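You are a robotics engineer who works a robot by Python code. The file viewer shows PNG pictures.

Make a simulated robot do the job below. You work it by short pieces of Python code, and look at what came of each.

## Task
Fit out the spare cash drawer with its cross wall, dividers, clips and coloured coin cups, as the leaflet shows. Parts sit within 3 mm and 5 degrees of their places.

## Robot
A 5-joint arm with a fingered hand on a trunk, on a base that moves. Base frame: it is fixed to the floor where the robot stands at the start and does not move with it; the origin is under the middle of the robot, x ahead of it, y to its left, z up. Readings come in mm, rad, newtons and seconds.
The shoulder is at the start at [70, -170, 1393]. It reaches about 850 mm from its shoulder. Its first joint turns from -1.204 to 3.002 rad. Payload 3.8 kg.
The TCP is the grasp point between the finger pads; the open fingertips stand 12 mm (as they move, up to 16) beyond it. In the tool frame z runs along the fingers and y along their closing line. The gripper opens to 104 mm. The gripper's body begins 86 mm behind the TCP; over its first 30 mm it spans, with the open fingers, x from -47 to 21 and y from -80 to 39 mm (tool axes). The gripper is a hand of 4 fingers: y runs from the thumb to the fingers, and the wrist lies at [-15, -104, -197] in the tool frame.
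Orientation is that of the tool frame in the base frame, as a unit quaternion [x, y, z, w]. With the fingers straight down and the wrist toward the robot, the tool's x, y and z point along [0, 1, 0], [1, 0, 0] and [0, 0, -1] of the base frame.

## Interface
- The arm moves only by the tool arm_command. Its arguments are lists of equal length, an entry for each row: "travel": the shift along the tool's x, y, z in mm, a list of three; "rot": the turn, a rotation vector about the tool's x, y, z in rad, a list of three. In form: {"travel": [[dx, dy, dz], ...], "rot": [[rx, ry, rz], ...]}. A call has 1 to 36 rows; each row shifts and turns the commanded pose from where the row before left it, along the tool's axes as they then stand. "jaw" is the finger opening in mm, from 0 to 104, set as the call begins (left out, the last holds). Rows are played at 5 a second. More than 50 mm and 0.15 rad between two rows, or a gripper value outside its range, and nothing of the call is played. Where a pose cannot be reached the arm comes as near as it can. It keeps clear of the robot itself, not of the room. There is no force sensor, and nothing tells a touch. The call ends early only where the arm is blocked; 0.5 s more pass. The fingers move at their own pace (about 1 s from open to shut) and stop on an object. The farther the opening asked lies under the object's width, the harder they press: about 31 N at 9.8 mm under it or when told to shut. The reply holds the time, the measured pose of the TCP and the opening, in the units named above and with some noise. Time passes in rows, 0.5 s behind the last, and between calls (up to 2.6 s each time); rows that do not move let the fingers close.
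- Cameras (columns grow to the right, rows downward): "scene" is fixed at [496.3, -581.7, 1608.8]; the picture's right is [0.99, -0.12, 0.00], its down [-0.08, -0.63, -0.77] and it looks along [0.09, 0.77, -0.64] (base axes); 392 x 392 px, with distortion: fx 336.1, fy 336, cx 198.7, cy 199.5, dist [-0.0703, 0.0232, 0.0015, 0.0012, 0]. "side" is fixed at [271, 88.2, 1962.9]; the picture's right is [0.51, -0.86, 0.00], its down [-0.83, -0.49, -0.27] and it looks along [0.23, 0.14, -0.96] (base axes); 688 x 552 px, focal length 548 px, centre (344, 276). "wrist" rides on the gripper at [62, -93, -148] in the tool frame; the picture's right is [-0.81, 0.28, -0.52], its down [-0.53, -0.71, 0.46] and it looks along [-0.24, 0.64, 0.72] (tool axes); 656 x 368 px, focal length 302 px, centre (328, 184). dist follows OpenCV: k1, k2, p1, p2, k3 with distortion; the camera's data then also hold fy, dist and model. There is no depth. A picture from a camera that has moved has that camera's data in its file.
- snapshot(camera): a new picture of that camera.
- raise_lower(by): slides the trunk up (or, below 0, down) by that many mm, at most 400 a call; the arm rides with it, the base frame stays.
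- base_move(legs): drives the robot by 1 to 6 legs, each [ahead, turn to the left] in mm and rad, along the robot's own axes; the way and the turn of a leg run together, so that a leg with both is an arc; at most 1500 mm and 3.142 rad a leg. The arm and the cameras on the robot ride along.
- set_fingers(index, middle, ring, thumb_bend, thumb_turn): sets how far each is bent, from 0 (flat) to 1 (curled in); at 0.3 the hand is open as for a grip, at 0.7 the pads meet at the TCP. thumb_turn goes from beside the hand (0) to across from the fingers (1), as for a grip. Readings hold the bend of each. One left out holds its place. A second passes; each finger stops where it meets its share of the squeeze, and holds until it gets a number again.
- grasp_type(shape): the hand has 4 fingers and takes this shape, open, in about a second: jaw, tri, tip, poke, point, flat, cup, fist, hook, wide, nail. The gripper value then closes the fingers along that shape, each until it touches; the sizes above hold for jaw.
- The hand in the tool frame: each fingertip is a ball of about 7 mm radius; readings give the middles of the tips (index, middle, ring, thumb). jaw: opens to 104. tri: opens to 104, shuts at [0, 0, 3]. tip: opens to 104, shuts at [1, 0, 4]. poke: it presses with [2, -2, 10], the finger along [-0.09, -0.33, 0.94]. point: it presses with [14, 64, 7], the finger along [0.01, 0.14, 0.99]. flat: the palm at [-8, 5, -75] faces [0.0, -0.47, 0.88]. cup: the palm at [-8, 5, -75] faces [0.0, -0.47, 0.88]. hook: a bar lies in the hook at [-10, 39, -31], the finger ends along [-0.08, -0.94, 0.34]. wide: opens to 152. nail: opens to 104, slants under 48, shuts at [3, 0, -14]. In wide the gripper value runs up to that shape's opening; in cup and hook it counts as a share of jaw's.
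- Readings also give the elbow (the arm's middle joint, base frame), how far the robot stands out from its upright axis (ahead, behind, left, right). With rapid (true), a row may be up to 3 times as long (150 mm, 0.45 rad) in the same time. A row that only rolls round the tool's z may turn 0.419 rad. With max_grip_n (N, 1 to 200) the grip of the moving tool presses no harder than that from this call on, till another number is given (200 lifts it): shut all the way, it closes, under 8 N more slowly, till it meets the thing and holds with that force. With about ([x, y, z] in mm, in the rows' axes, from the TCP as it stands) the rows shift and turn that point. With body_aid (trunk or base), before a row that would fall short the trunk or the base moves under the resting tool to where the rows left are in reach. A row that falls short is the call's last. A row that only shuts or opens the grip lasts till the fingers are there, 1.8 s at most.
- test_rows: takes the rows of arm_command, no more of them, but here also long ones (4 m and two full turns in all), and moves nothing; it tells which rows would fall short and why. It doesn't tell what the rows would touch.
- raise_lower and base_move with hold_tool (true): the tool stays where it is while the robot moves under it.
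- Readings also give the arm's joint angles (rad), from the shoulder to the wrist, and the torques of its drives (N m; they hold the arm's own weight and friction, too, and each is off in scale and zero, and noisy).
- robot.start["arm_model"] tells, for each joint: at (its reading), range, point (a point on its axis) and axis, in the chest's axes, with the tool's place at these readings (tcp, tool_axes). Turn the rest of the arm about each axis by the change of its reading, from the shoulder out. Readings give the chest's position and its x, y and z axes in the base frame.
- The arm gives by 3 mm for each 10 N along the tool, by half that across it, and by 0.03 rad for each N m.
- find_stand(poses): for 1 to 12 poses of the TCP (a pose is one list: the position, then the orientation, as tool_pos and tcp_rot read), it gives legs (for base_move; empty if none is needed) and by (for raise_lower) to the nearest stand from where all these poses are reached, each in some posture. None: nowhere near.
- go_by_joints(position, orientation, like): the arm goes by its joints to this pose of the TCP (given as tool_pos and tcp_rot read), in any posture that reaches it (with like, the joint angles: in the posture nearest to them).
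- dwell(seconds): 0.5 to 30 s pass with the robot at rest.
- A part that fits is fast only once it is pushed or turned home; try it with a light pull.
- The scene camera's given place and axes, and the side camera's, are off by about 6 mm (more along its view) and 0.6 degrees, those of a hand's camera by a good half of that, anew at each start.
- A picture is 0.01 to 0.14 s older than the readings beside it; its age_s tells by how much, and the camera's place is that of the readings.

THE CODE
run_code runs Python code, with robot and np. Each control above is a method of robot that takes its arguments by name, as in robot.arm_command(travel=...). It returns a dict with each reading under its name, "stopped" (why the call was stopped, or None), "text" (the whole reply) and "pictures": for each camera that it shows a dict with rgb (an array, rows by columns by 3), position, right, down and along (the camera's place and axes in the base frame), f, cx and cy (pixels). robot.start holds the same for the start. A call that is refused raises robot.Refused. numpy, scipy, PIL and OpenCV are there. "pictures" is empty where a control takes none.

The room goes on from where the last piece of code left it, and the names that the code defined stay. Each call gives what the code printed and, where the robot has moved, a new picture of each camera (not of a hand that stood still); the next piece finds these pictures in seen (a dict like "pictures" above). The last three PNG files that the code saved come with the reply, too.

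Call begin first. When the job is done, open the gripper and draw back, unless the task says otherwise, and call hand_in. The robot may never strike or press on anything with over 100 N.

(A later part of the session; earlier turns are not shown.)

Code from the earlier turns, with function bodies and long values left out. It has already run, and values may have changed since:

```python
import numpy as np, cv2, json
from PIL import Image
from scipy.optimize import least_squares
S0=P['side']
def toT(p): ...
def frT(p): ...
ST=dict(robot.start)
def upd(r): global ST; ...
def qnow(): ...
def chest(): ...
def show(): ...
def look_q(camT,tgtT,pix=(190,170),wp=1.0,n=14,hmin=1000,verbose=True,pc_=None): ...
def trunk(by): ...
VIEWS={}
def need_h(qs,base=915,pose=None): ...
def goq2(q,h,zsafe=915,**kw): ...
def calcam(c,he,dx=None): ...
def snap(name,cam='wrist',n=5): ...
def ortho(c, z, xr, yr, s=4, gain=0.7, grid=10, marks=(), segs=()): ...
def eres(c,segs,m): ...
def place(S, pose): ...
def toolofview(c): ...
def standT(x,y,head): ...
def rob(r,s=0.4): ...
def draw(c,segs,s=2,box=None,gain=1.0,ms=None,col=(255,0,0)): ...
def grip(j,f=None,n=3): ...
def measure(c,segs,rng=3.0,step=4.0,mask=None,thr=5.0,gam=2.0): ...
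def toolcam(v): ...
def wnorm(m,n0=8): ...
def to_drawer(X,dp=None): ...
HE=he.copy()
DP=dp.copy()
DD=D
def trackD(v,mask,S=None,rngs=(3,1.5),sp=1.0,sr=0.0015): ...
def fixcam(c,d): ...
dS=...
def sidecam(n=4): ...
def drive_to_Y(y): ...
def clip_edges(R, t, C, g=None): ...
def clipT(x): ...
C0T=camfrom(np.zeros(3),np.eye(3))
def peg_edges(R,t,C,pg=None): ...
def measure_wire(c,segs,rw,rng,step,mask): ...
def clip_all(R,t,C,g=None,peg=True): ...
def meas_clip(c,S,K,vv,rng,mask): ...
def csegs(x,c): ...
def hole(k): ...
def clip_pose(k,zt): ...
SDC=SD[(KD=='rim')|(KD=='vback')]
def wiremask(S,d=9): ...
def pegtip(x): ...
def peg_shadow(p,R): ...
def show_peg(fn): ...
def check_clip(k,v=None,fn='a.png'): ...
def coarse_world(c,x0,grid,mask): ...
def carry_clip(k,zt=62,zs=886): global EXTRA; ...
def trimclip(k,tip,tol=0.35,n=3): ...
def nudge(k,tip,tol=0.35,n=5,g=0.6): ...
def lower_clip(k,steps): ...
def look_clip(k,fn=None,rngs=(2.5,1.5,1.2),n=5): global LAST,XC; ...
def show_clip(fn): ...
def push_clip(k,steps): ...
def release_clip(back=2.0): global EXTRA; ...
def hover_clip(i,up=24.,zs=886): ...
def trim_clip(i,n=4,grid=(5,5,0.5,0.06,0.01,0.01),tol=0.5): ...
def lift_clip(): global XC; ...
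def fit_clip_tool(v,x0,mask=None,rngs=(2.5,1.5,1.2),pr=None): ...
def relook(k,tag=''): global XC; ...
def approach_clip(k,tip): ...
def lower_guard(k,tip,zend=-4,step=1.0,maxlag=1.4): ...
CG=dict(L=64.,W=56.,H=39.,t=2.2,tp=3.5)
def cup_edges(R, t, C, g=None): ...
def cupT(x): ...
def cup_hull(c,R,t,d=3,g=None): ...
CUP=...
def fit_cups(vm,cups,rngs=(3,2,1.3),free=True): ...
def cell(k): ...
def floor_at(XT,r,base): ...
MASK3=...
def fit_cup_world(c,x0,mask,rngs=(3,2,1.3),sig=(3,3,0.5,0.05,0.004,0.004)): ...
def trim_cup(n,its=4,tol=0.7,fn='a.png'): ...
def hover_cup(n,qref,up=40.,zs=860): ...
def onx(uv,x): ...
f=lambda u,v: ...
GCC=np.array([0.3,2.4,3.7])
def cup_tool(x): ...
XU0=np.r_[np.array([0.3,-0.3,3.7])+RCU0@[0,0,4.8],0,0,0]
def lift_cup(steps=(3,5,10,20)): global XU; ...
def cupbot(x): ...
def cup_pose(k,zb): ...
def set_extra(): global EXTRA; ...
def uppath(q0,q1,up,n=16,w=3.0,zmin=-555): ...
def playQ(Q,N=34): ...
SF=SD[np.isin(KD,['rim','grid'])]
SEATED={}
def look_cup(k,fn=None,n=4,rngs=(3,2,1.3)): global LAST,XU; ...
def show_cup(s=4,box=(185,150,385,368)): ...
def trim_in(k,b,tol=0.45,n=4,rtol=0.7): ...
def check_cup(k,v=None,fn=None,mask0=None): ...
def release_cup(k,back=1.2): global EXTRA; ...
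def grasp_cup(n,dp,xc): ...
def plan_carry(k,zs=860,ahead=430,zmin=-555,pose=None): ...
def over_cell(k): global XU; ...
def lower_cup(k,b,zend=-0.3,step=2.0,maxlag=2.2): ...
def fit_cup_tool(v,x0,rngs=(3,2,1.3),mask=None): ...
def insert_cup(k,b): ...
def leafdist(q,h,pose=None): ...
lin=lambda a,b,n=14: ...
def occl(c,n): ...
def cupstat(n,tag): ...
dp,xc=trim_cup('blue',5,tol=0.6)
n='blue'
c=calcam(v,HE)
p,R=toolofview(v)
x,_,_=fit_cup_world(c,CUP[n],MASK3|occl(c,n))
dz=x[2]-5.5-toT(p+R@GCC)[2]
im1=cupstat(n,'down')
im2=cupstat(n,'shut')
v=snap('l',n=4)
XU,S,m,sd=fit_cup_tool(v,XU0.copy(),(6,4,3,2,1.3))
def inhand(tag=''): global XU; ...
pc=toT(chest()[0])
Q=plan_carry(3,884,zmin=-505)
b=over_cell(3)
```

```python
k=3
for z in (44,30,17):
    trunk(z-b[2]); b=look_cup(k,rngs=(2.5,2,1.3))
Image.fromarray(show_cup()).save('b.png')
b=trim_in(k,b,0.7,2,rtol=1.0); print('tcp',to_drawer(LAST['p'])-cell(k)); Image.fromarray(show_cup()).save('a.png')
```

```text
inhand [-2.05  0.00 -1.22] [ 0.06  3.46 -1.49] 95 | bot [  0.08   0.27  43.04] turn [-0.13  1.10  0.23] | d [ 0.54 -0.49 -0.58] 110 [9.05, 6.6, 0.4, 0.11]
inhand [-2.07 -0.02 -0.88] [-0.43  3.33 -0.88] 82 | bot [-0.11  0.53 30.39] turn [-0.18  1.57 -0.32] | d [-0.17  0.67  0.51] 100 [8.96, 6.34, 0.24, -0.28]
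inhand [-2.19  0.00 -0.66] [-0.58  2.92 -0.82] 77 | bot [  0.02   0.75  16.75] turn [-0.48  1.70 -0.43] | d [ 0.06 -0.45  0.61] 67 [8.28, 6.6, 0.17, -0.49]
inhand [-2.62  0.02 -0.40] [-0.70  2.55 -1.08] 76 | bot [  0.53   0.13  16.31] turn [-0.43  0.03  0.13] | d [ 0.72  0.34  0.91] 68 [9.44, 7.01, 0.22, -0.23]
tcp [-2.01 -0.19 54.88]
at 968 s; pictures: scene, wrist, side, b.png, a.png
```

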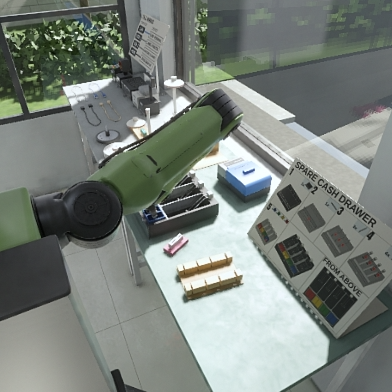

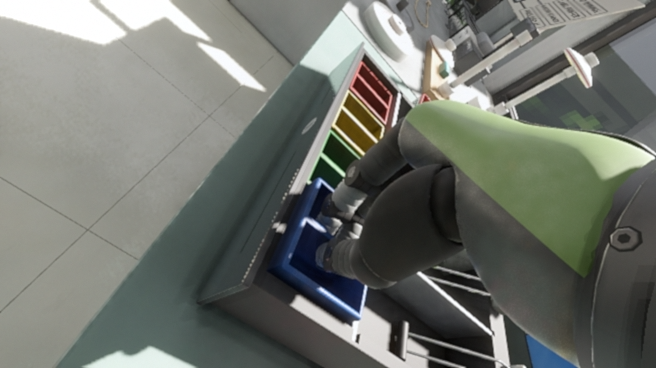

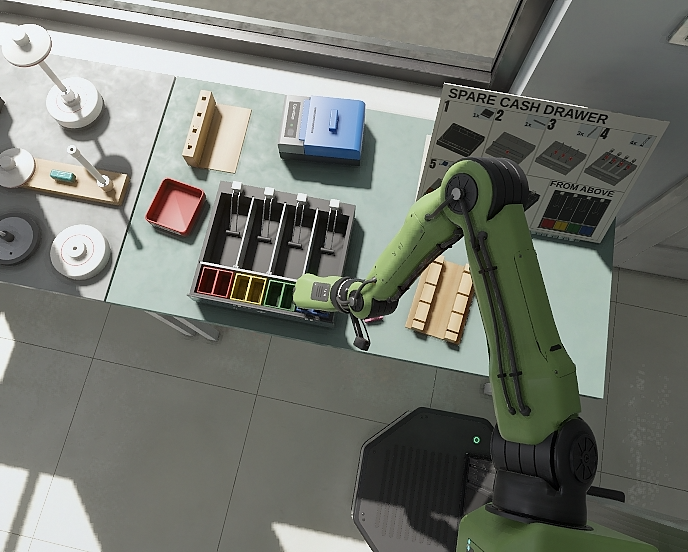

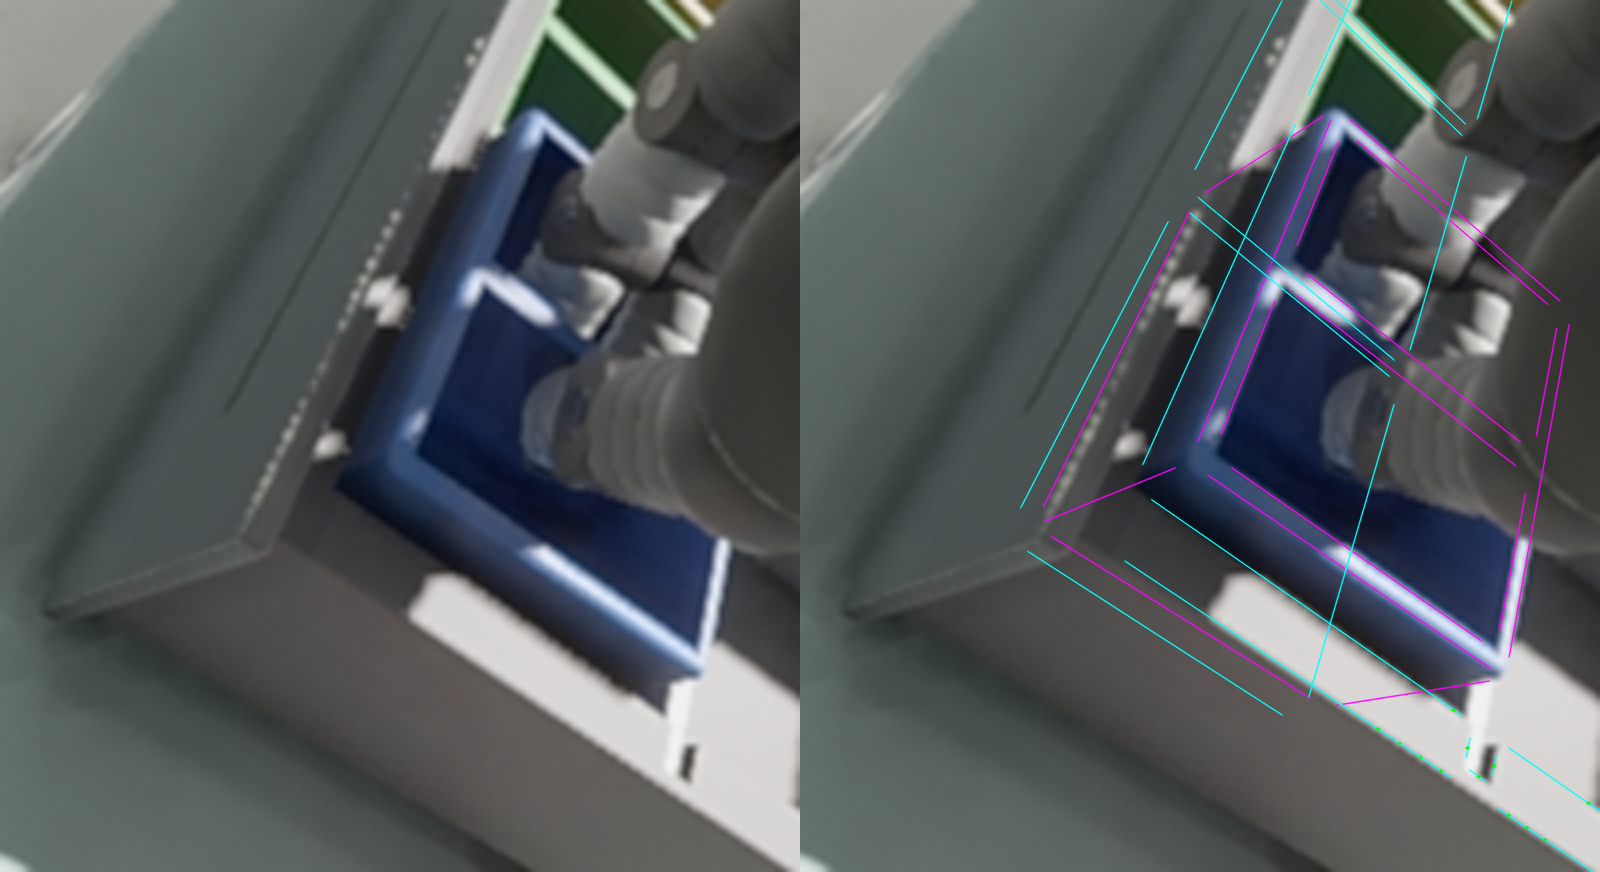

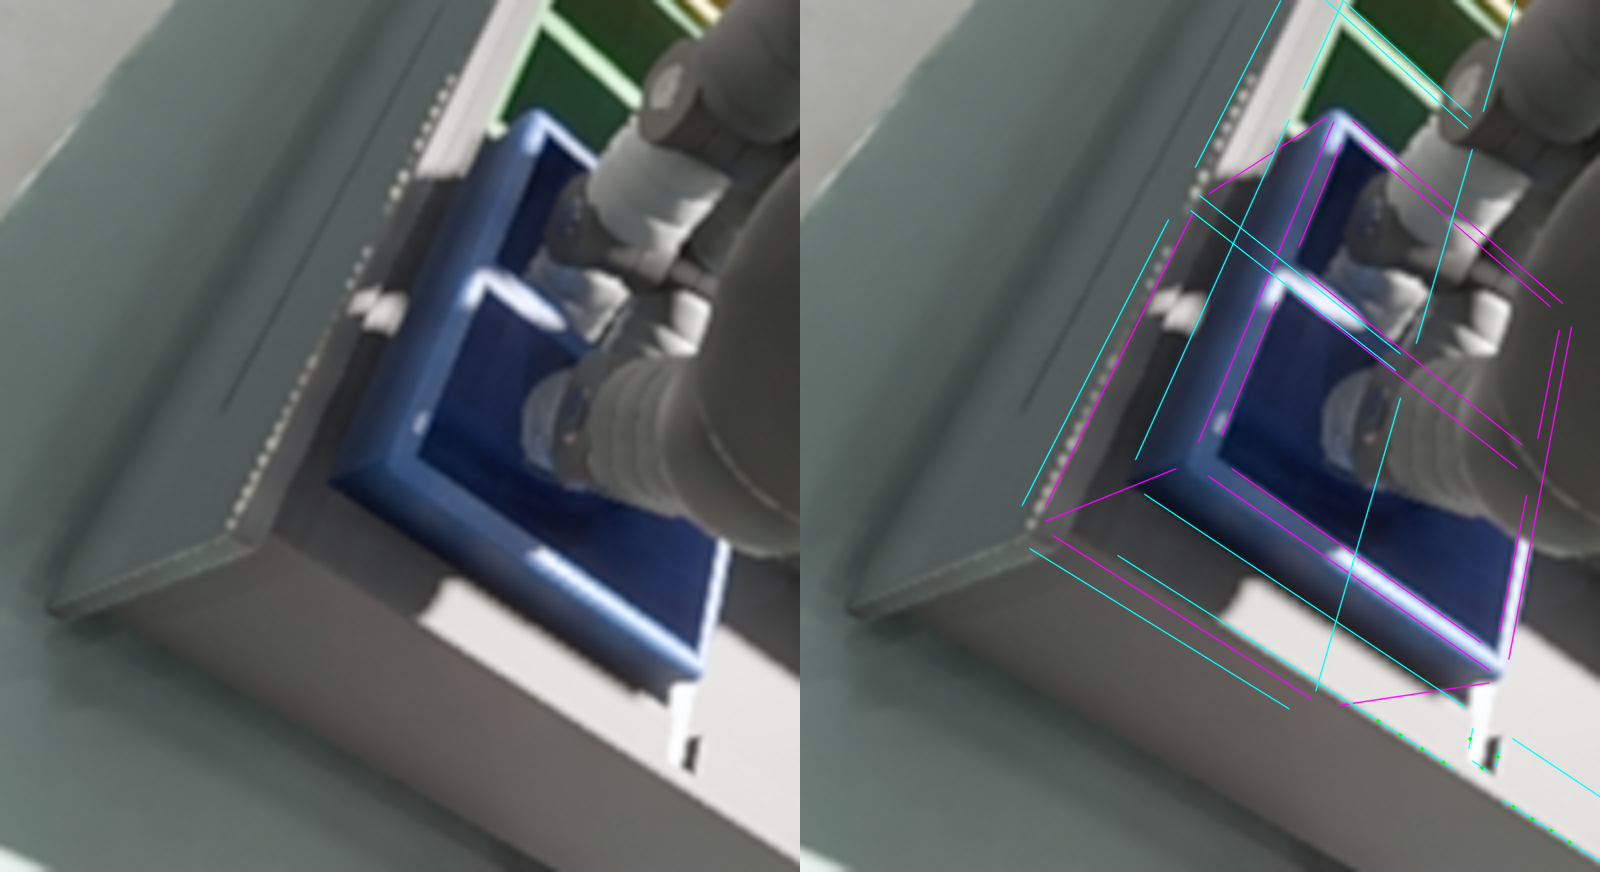

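```python
b=lower_cup(3,b,maxlag=2.6)
```

```text
inhand [-2.56 -0.04 -0.47] [-0.57  2.59 -1.01] 76 | bot [ 1.41 -0.03 14.82] turn [-0.19 -0.19  0.07] | d [ 0.15 -0.36  0.86] 68 [8.74, 7.66, -0.01, -0.23]
    lag 0.5 tcp [-0.91 -0.12 53.35]
inhand [-2.60 -0.17 -1.17] [-1.74  2.51 -0.94] 74 | bot [  1.44   0.26  13.49] turn [-0.21  0.96  0.08] | d [ 0.18  0.45  0.51] 63 [8.27, 7.28, 0.06, -0.43]
    lag 1.2 tcp [-1.60  0.32 51.32]
inhand [-2.41 -0.49 -1.33] [-1.09  2.75 -1.04] 69 | bot [ 1.21 -0.63 10.94] turn [-0.06  0.35  0.12] | d [ 0.56 -0.60  0.77] 60 [8.28, 7.45, 0.26, -0.49]
    lag 0.6 tcp [-1.20 -0.13 48.66]
inhand [-2.59 -0.28 -1.12] [-1.61  2.58 -1.02] 71 | bot [ 1.44 -0.12  9.24] turn [-0.10  0.81  0.17] | d [ 0.28 -0.64  0.72] 62 [8.44, 7.56, 0.27, -0.13]
    lag 0.9 tcp [-1.49  0.12 47.14]
inhand [-1.94 -0.80 -2.17] [ 0.47  1.99 -0.71] 52 | bot [-0.53 -0.34  7.61] turn [-0.85 -1.20 -0.25] | d [-0.27  0.41  0.94] 59 [9.2, 7.44, 0.22, -0.08]
    lag 1.3 tcp [-1.27 -0.02 44.59]
inhand [-1.84 -0.95 -2.26] [ 0.61  2.23 -0.72] 36 | bot [-0.55 -0.47  5.20] turn [-0.63 -1.31 -0.23] | d [ 0.68 -0.70  0.81] 58 [9.32, 7.69, 0.41, 0.14]
    lag 0.9 tcp [-1.12  0.16 42.11]
inhand [-1.55 -1.16 -3.06] [ 0.91  1.62 -0.44] 38 | bot [-1.36 -0.19  4.89] turn [-1.30 -1.64 -0.55] | d [ 0.33 -0.44 -0.07] 66 [9.0, 6.68, 0.39, -0.74]
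    lag 2.6 tcp [-1.28  0.24 41.06]
inhand [-1.98 -1.40 -3.22] [ 3.86  0.73  2.29] 8 | bot [-3.19 -0.80  2.71] turn [-2.11 -4.54 -3.31] | d [ 0.71  0.23  1.02] 68 [9.28, 7.6, 0.53, 0.08]
    lag 2.4 tcp [-1.48 -0.58 38.54]
STOPPED
at 973 s; pictures: scene, wrist, side, a.png
```

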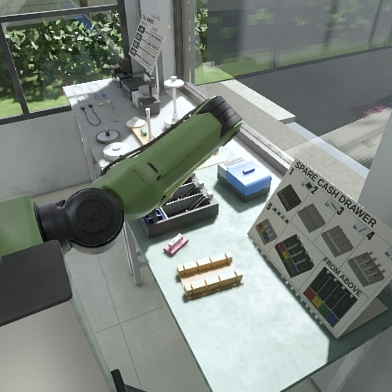

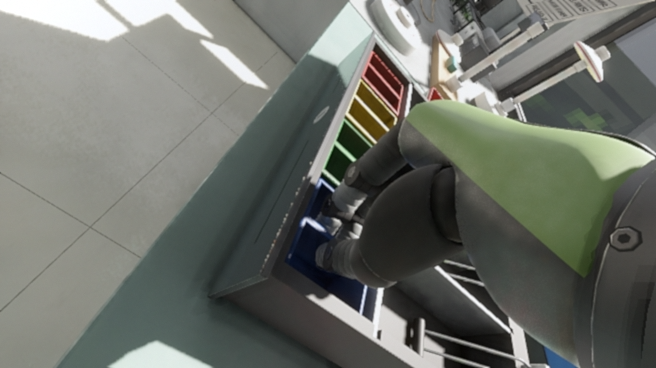

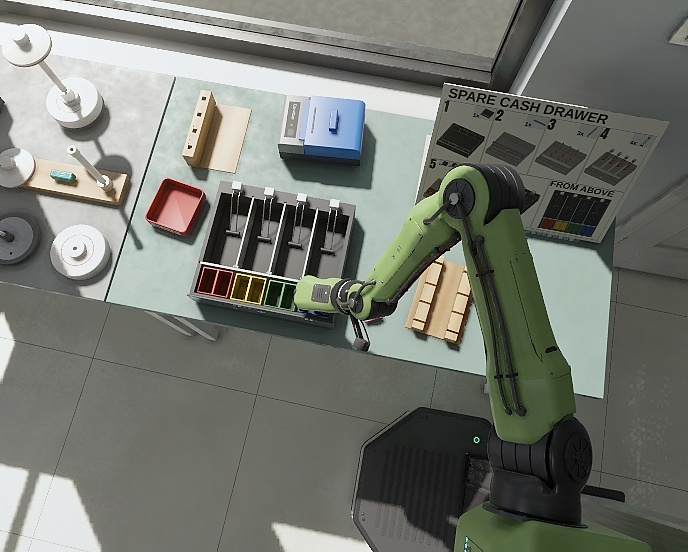

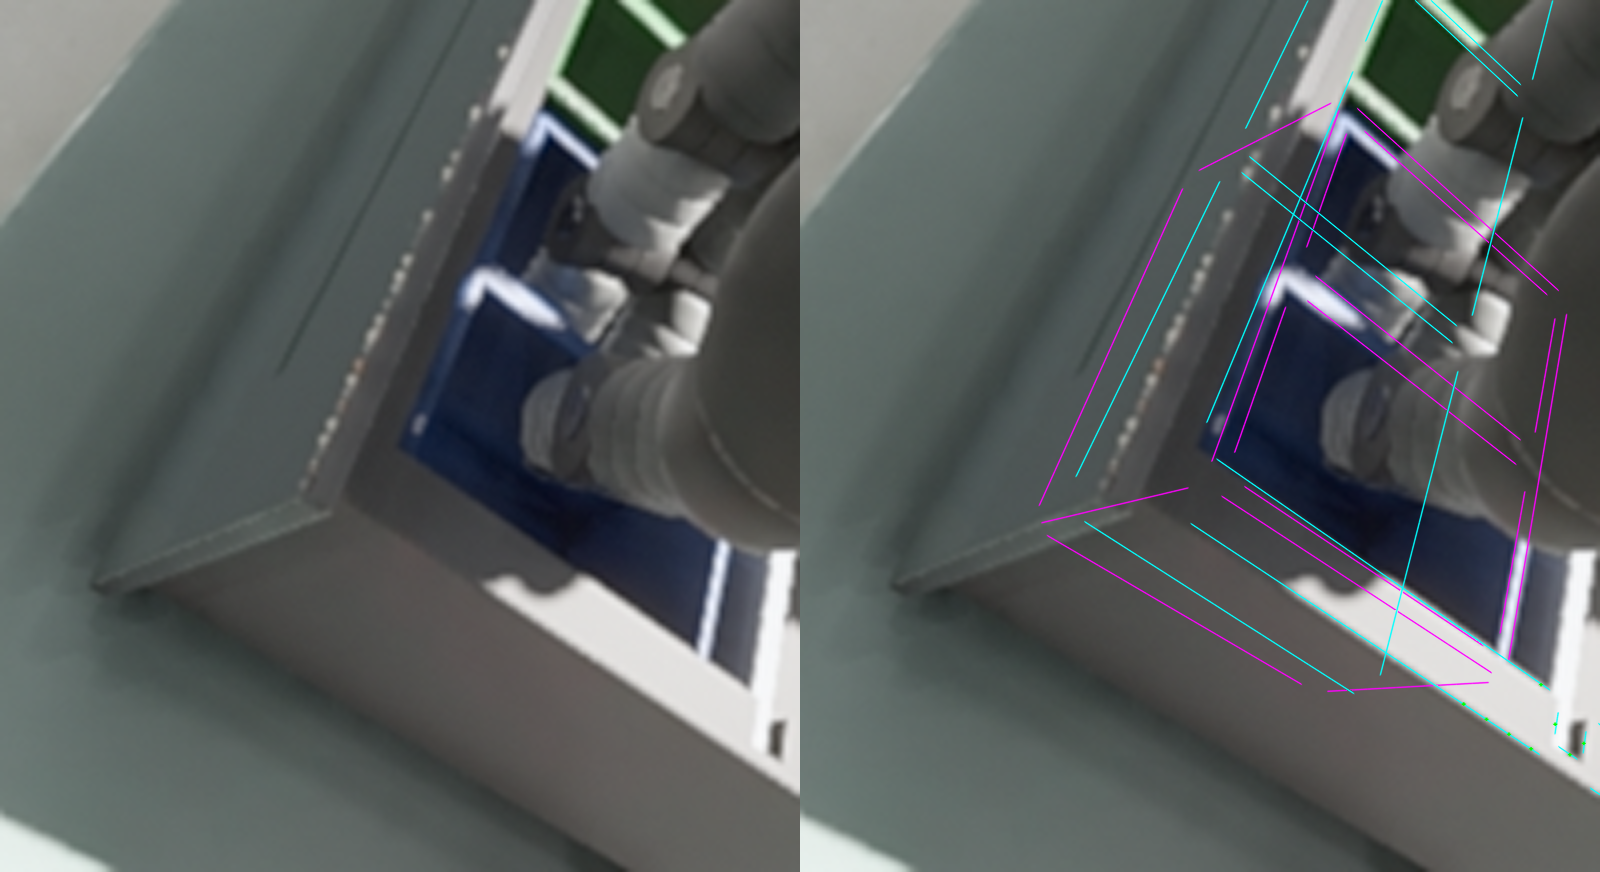

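```python
for d in (1.2,1.0):
    trunk(-d); v=snap('w',n=2); p,R,c,md,dd=trackD(v,MASK3|cup_hull(C0T,*cup_tool(XU),7),SF); print(to_drawer(p)-cell(3),ST['joint torques'][:4])
release_cup(3,1.3); check_cup(2,VIEWS['chk']);
```

```text
[-2.82 -0.07 37.67] [8.13, 7.33, 0.14, 0.25]
[-2.93  0.05 37.20] [7.41, 6.97, 0.54, -0.51]
[[7.9, 5.8, 4.5], [-9.4, 5.4, 2.7], [-26.5, -4.2, -66.3], [-0.2, -14.0, 2.6]]
cup 3 rel seat [ 0.09 -1.18  0.24] ang [-0.12  0.20  0.42] 84 sd [ 0.44  0.53  0.84] [ 0.49  0.54  0.77]
cup 2 rel seat [-0.58 -0.43 -0.40] ang [-0.05 -0.13 -0.02] 68 sd [ 0.52  1.35  1.33] [ 0.59  0.55  1.12]
at 979 s; pictures: scene, wrist, side, b.png, a.png
```

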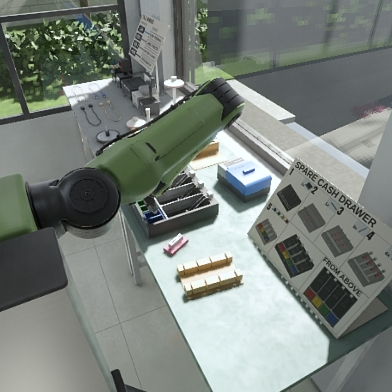

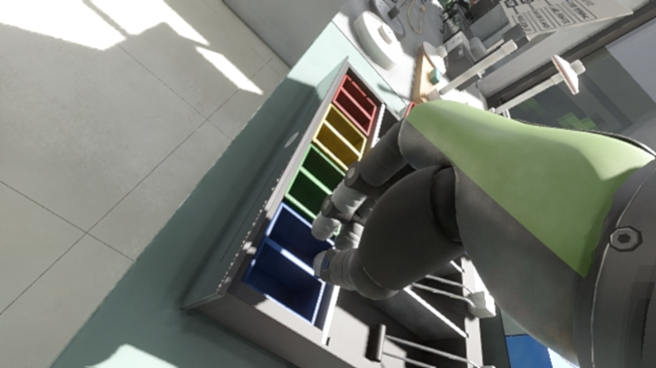

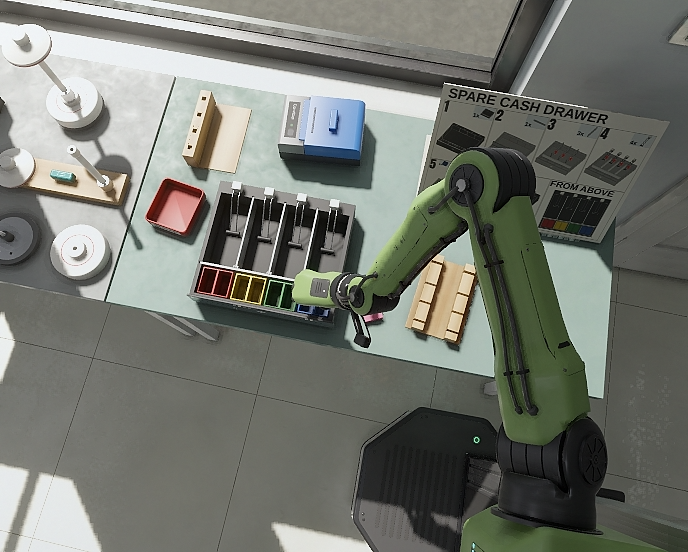

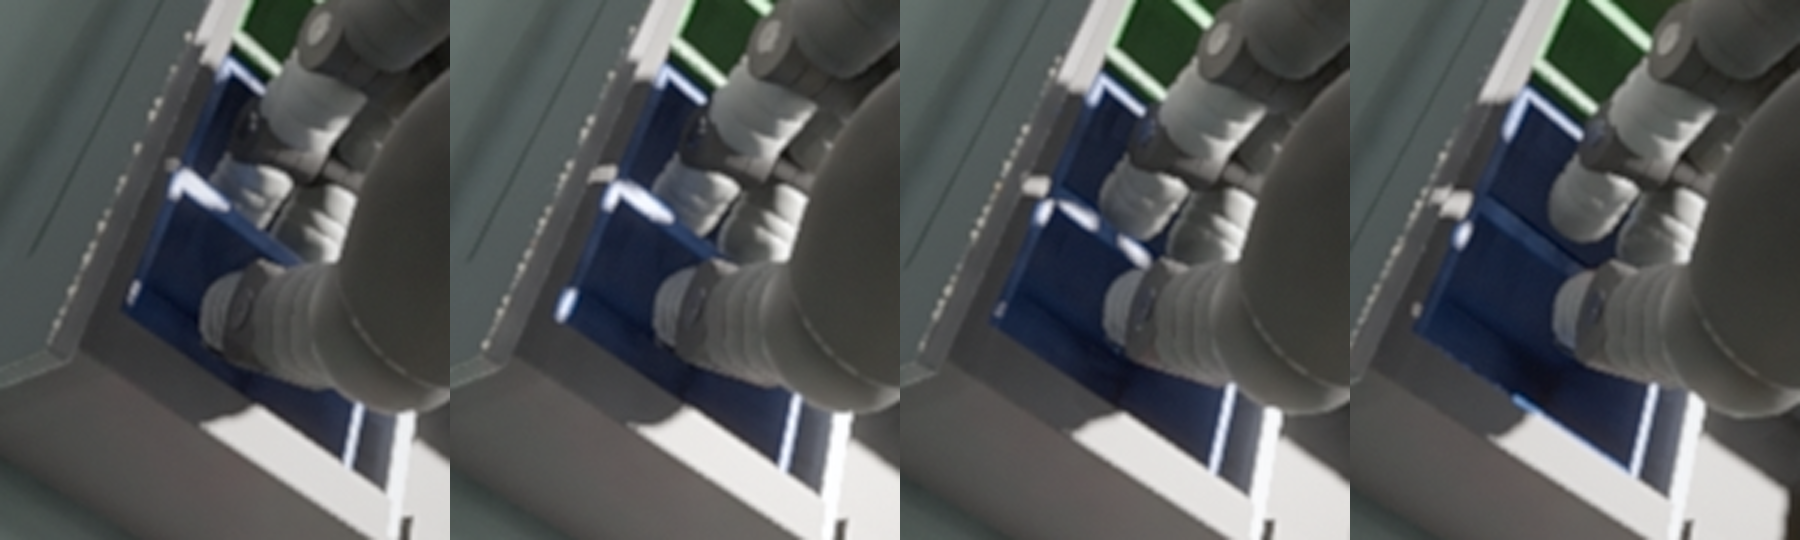

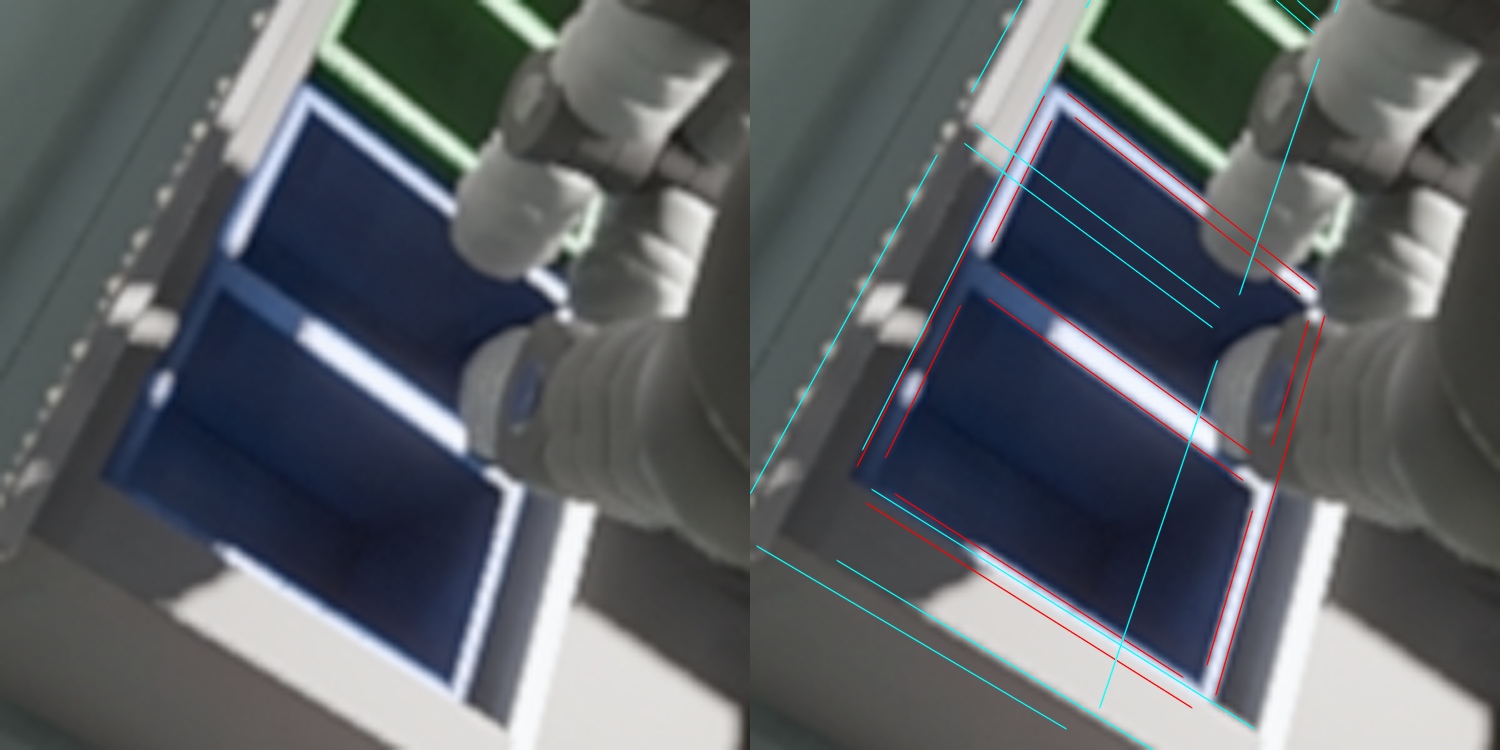

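```python
trunk(100); grip(14,None,n=4)
drive_to_Y(-200)
FV=[]
for i,(cam,tgt) in enumerate((((560,110,1120),(610,200,850)),((680,130,1110),(630,200,850)))):
    q,h=look_q(np.array(cam,float),np.array(tgt,float),pix=(170,200)); goq2(q,h,zsafe=930); upd(robot.dwell(seconds=0.6)); v=snap('fin%d'%i,n=5); FV.append(v)
Image.fromarray(np.vstack([draw(v,[],2,gain=0.8) for v in FV])).save('a.png')
```

```text
opening 14.6 [[7.8, 13.5, 4.2], [-8.9, 13.9, 3.7], [-24.6, -6.7, -55.1], [0.0, -15.3, 2.8]]
q [-1.09, 1.92, 1.7, -0.39, 1.61] h 1426 cam [  559.97   109.33  1119.77] tcp [ 664.10  198.73  999.83] z [0.38, -0.08, -0.92] minz 980 cost 5
tcpT [ 663.00  201.49  998.10] yawT 95.81 zaxis [ 373  -87 -924] open 14.6 chestT [ 131.32 -201.46 1424.60] headT 90.21 q [-1.091, 1.92, 1.698, -0.386, 1.613]
q [-1.08, 1.88, 1.14, 0.47, 1.89] h 1337 cam [  679.24   129.63  1110.10] tcp [ 736.68  198.49  951.42] z [-0.04, -0.17, -0.99] minz 931 cost 9
tcpT [ 736.99  200.10  951.60] yawT 90.99 zaxis [ -34 -166 -986] open 14.6 chestT [ 131.63 -201.47 1338.60] headT 90.21 q [-1.08, 1.88, 1.143, 0.464, 1.89]
at 991 s; pictures: scene, wrist, side, a.png
```

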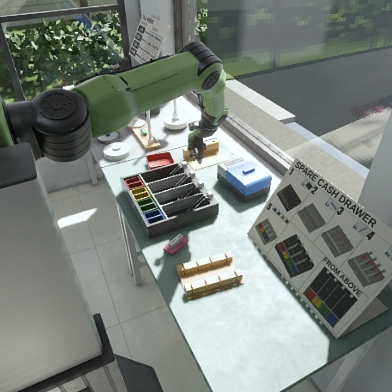

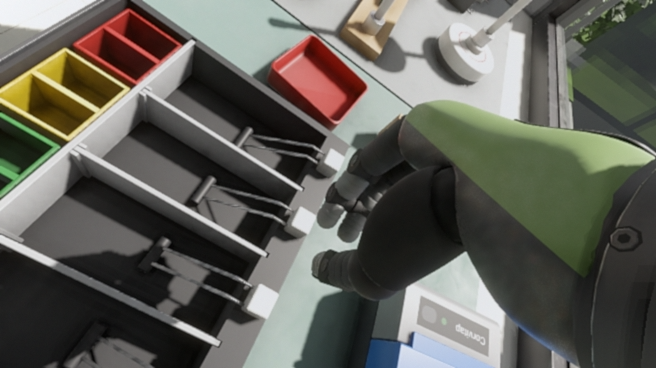

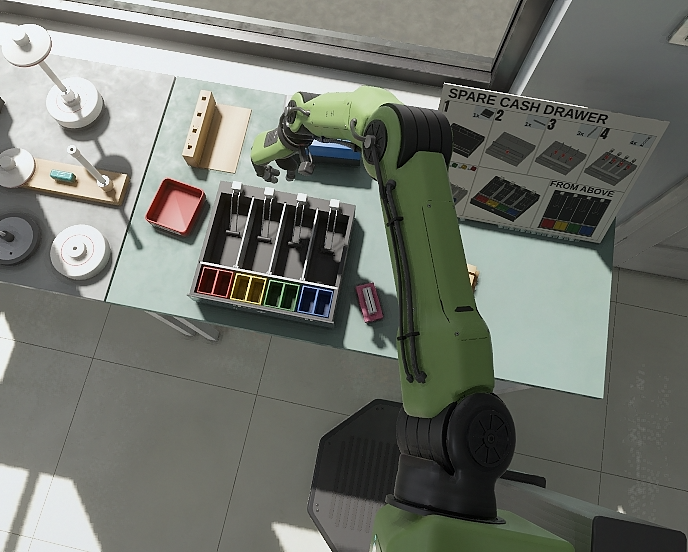

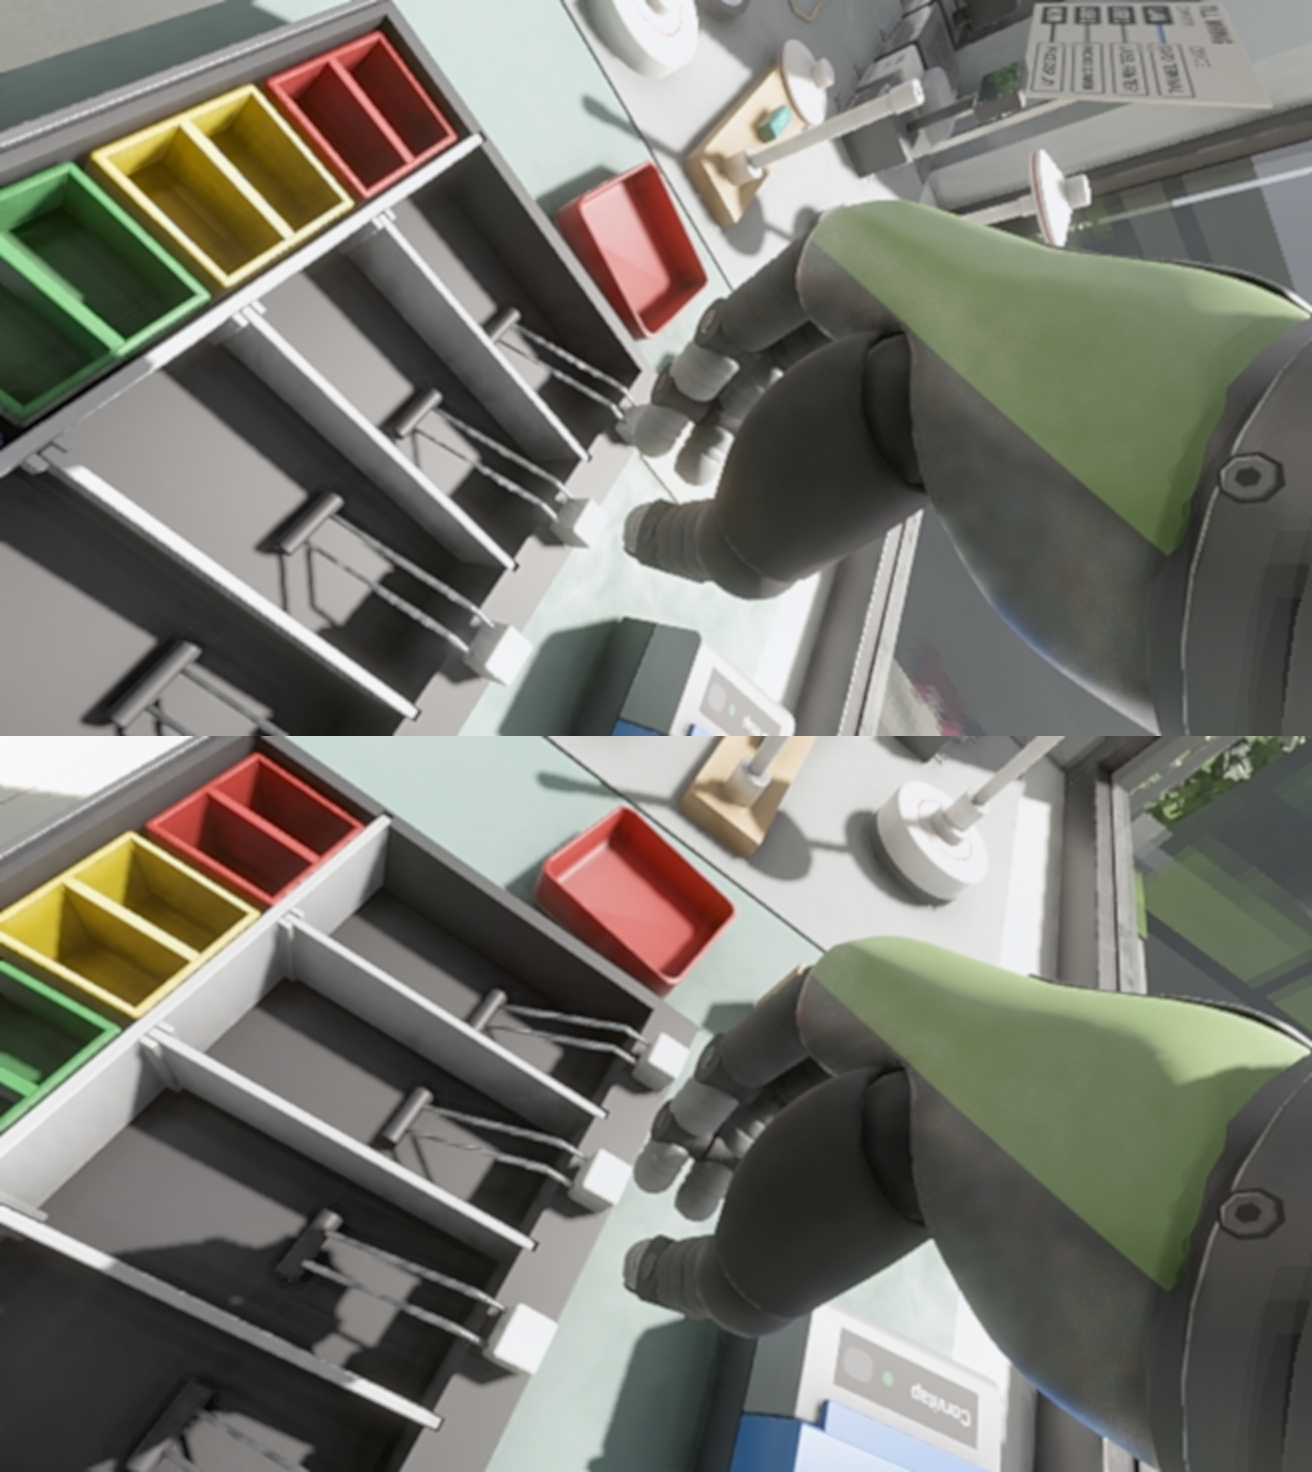

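```python
cs=[]
for v in FV:
    c0=calcam(v,HE); mask=MASK3.copy()
    for j,xs in SEATED.items(): mask=mask|cup_hull(c0,*cupT(xs),3)
    p,R,c,md,dd=trackD(v,mask,SDC); cs.append(c); print('d',dd[:3],len(md))
segs=[[],[]]
for k in range(4):
    x0=np.r_[toT(place(hole(k)+[0.7,0,19.8],DP)),np.pi+DP[3],0,0]; x=x0.copy()
    for rng in (3,2,1.3):
        M=[]
        for c in cs:
            S,K,vv=clip_edges(*clipT(x),c['position']); M.append((vv,wnorm(measure(c,S[vv],rng,2.5,MASK3),5)))
        x=least_squares(lambda x:np.r_[np.concatenate([rob(eres(c,clip_edges(*clipT(x),c['position'])[0][vv],m),0.3*rng)*m[:,7] if len(m) else np.zeros(0) for c,(vv,m) in zip(cs,M)]),(x-x0)/[3,3,3,.08,.08,.08]],x,x_scale=[1,1,1,.01,.01,.01]).x
    print('clip',k,to_drawer(frT(x[:3]))-hole(k),np.degrees(x[3:]-x0[3:]),[len(m) for vv,m in M])
    for j,c in enumerate(cs): S,K,vv=clip_edges(*clipT(x0),c['position']); segs[j]+=list(S[vv])
for k in range(3):
    for v in FV[:1]: check_cup(k,v)
L=[]
for y in (-1,0,1):
    for s in (1,-1): L.append([[DD['xc']+4,y*DD['pitch']+s*1.75,-1.8],[DD['xs']-1,y*DD['pitch']+s*1.75,-1.8]])
for s in (1,-1): L.append([[DD['xc']+s*2.3,-147,-1.8],[DD['xc']+s*2.3,147,-1.8]])
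L=place(np.array(L).reshape(-1,3),DP).reshape(-1,2,3)
for j,c in enumerate(cs):
    segs[j]+=list(L)
    for k in range(4):
        S,K,V=cup_edges(*cupT(np.r_[toT(place(cell(k)+[0,0,CG['H']],DP)),np.pi/2+DP[3],0,0]),c['position']); segs[j]+=list(S[np.isin(K,['top','part'])])
Image.fromarray(np.hstack([draw(c,s,2.6,(0,0,360,368),0.8,col=(255,0,255)) for c,s in zip(cs,segs)])).save('a.png')
sc_s=sidecam(); a=ortho(sc_s,853,(465,765),(30,370),s=2.2,gain=0.8,grid=0); b=draw(fixcam(S0,dS),[],8,(535,170,625,245),0.6)
im=np.zeros((max(a.shape[0],b.shape[0]),a.shape[1]+b.shape[1],3),np.uint8); im[:a.shape[0],:a.shape[1]]=a; im[:b.shape[0],a.shape[1]:]=b; Image.fromarray(im).save('b.png')
```

```text
d [ 0.79 -0.49  0.39] 265
d [ 0.64 -0.19 -0.31] 252
clip 0 [-0.09  0.36 19.63] [-0.88  1.55 -1.15] [143, 166]
clip 1 [-0.25 -0.25 20.61] [-0.48  1.77 -0.22] [165, 182]
clip 2 [-0.01 -0.16 20.44] [-1.80 -1.25  1.70] [174, 170]
clip 3 [-0.96 -0.37 17.41] [ 0.36  0.80  0.06] [50, 27]
cup 0 rel seat [ 0.49 -0.03 -0.58] ang [ 0.14 -0.10 -0.01] 160 sd [ 0.16  0.69  0.95] [ 0.34  0.52  0.86]
cup 1 rel seat [-0.38 -0.44 -0.25] ang [-0.00 -0.30 -0.19] 160 sd [ 0.15  0.41  0.90] [ 0.27  0.60  0.95]
cup 2 rel seat [-0.69 -0.43 -0.41] ang [-0.06 -0.12  0.01] 98 sd [ 0.16  0.31  1.41] [ 0.30  1.39  1.34]
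at 991 s; pictures: a.png, b.png
```

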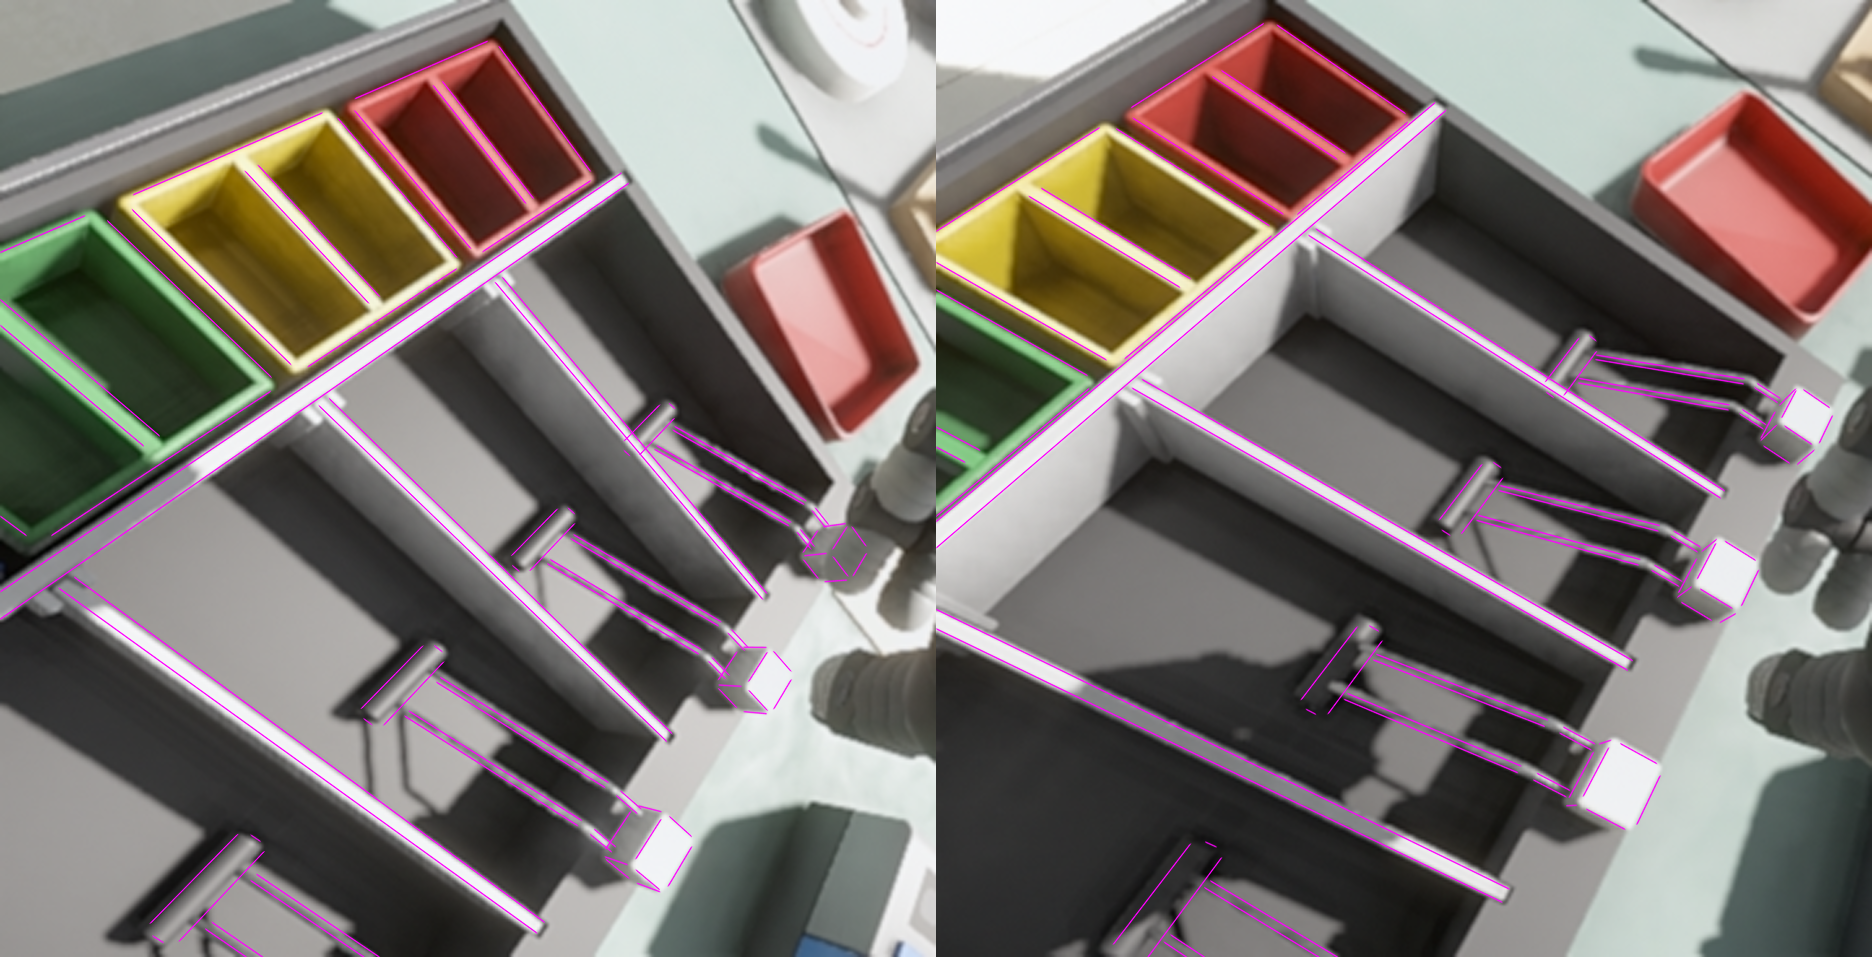

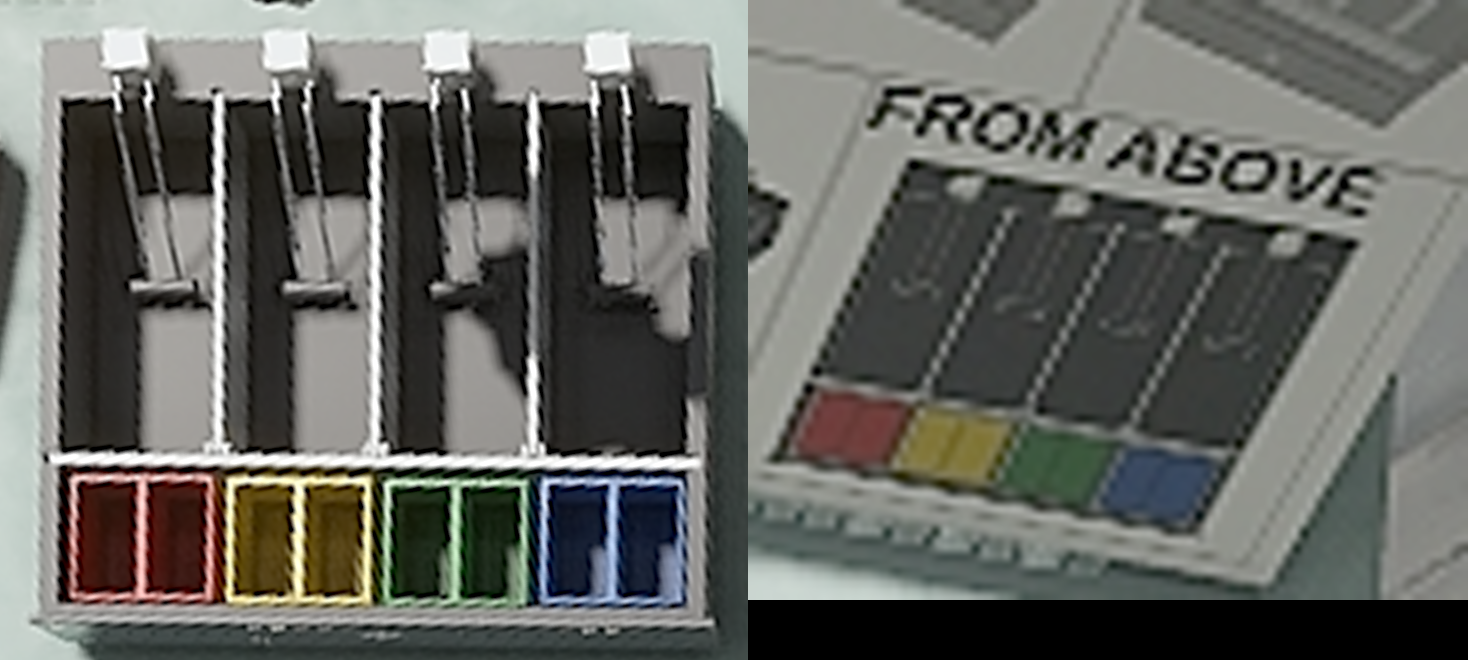

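```python
r = trunk(130)
try:
    show()
except Exception as e:
    print('show err', e)
```

```text
tcpT [  737.47   199.39  1081.90] yawT 91.12 zaxis [ -36 -168 -985] open 14.6 chestT [ 132.08 -201.10 1466.80] headT 90.21 q [-1.08, 1.878, 1.141, 0.469, 1.888]
at 993 s; pictures: scene, wrist, side
```

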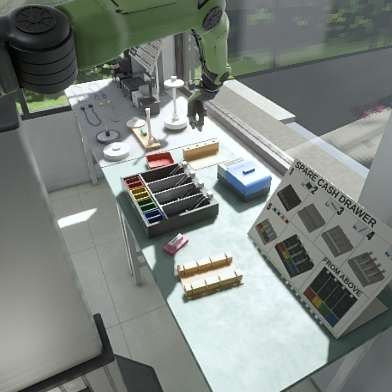

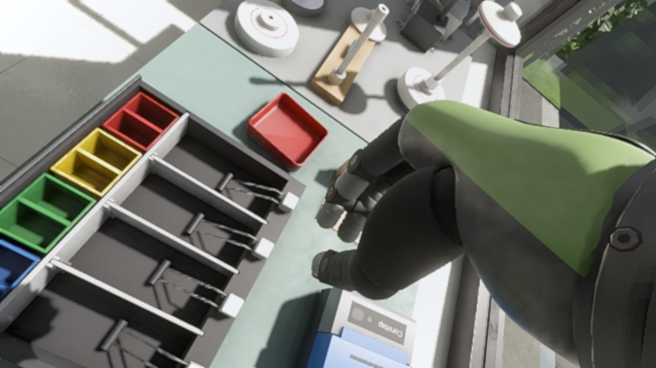

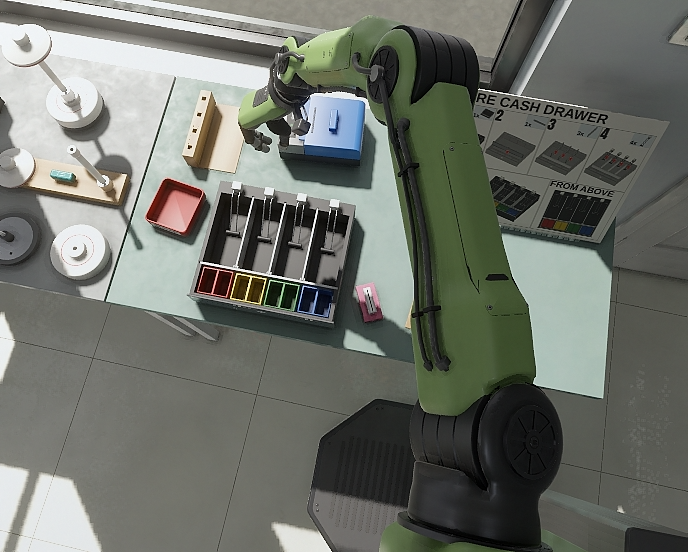

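```python
grip(100)
show()
from PIL import Image
a = robot.start['pictures']['side']['rgb']
b = robot.snapshot(camera='side')['pictures']['side']['rgb']
im = np.concatenate([a,b],axis=1)
Image.fromarray(im.astype(np.uint8)).save('cmp.png')
c = Image.fromarray(b.astype(np.uint8)).crop((130,60,420,345)).resize((1160,1140), Image.LANCZOS)
c.save('final_crop.png')
d = Image.fromarray(b.astype(np.uint8)).crop((470,80,680,250)).resize((1050,850), Image.LANCZOS)
d.save('leaf_crop.png')
```

```text
opening 96.5 [[8.6, 56.9, 3.2], [-9.5, 57.3, 3.6], [-24.6, -6.7, -55.1], [0.8, -57.5, 1.9]]
tcpT [  737.05   200.29  1082.10] yawT 91.12 zaxis [ -36 -168 -985] open 96.5 chestT [ 131.61 -201.25 1466.90] headT 90.21 q [-1.079, 1.878, 1.141, 0.471, 1.89]
at 995 s; pictures: scene, wrist, side, cmp.png, final_crop.png, leaf_crop.png
```

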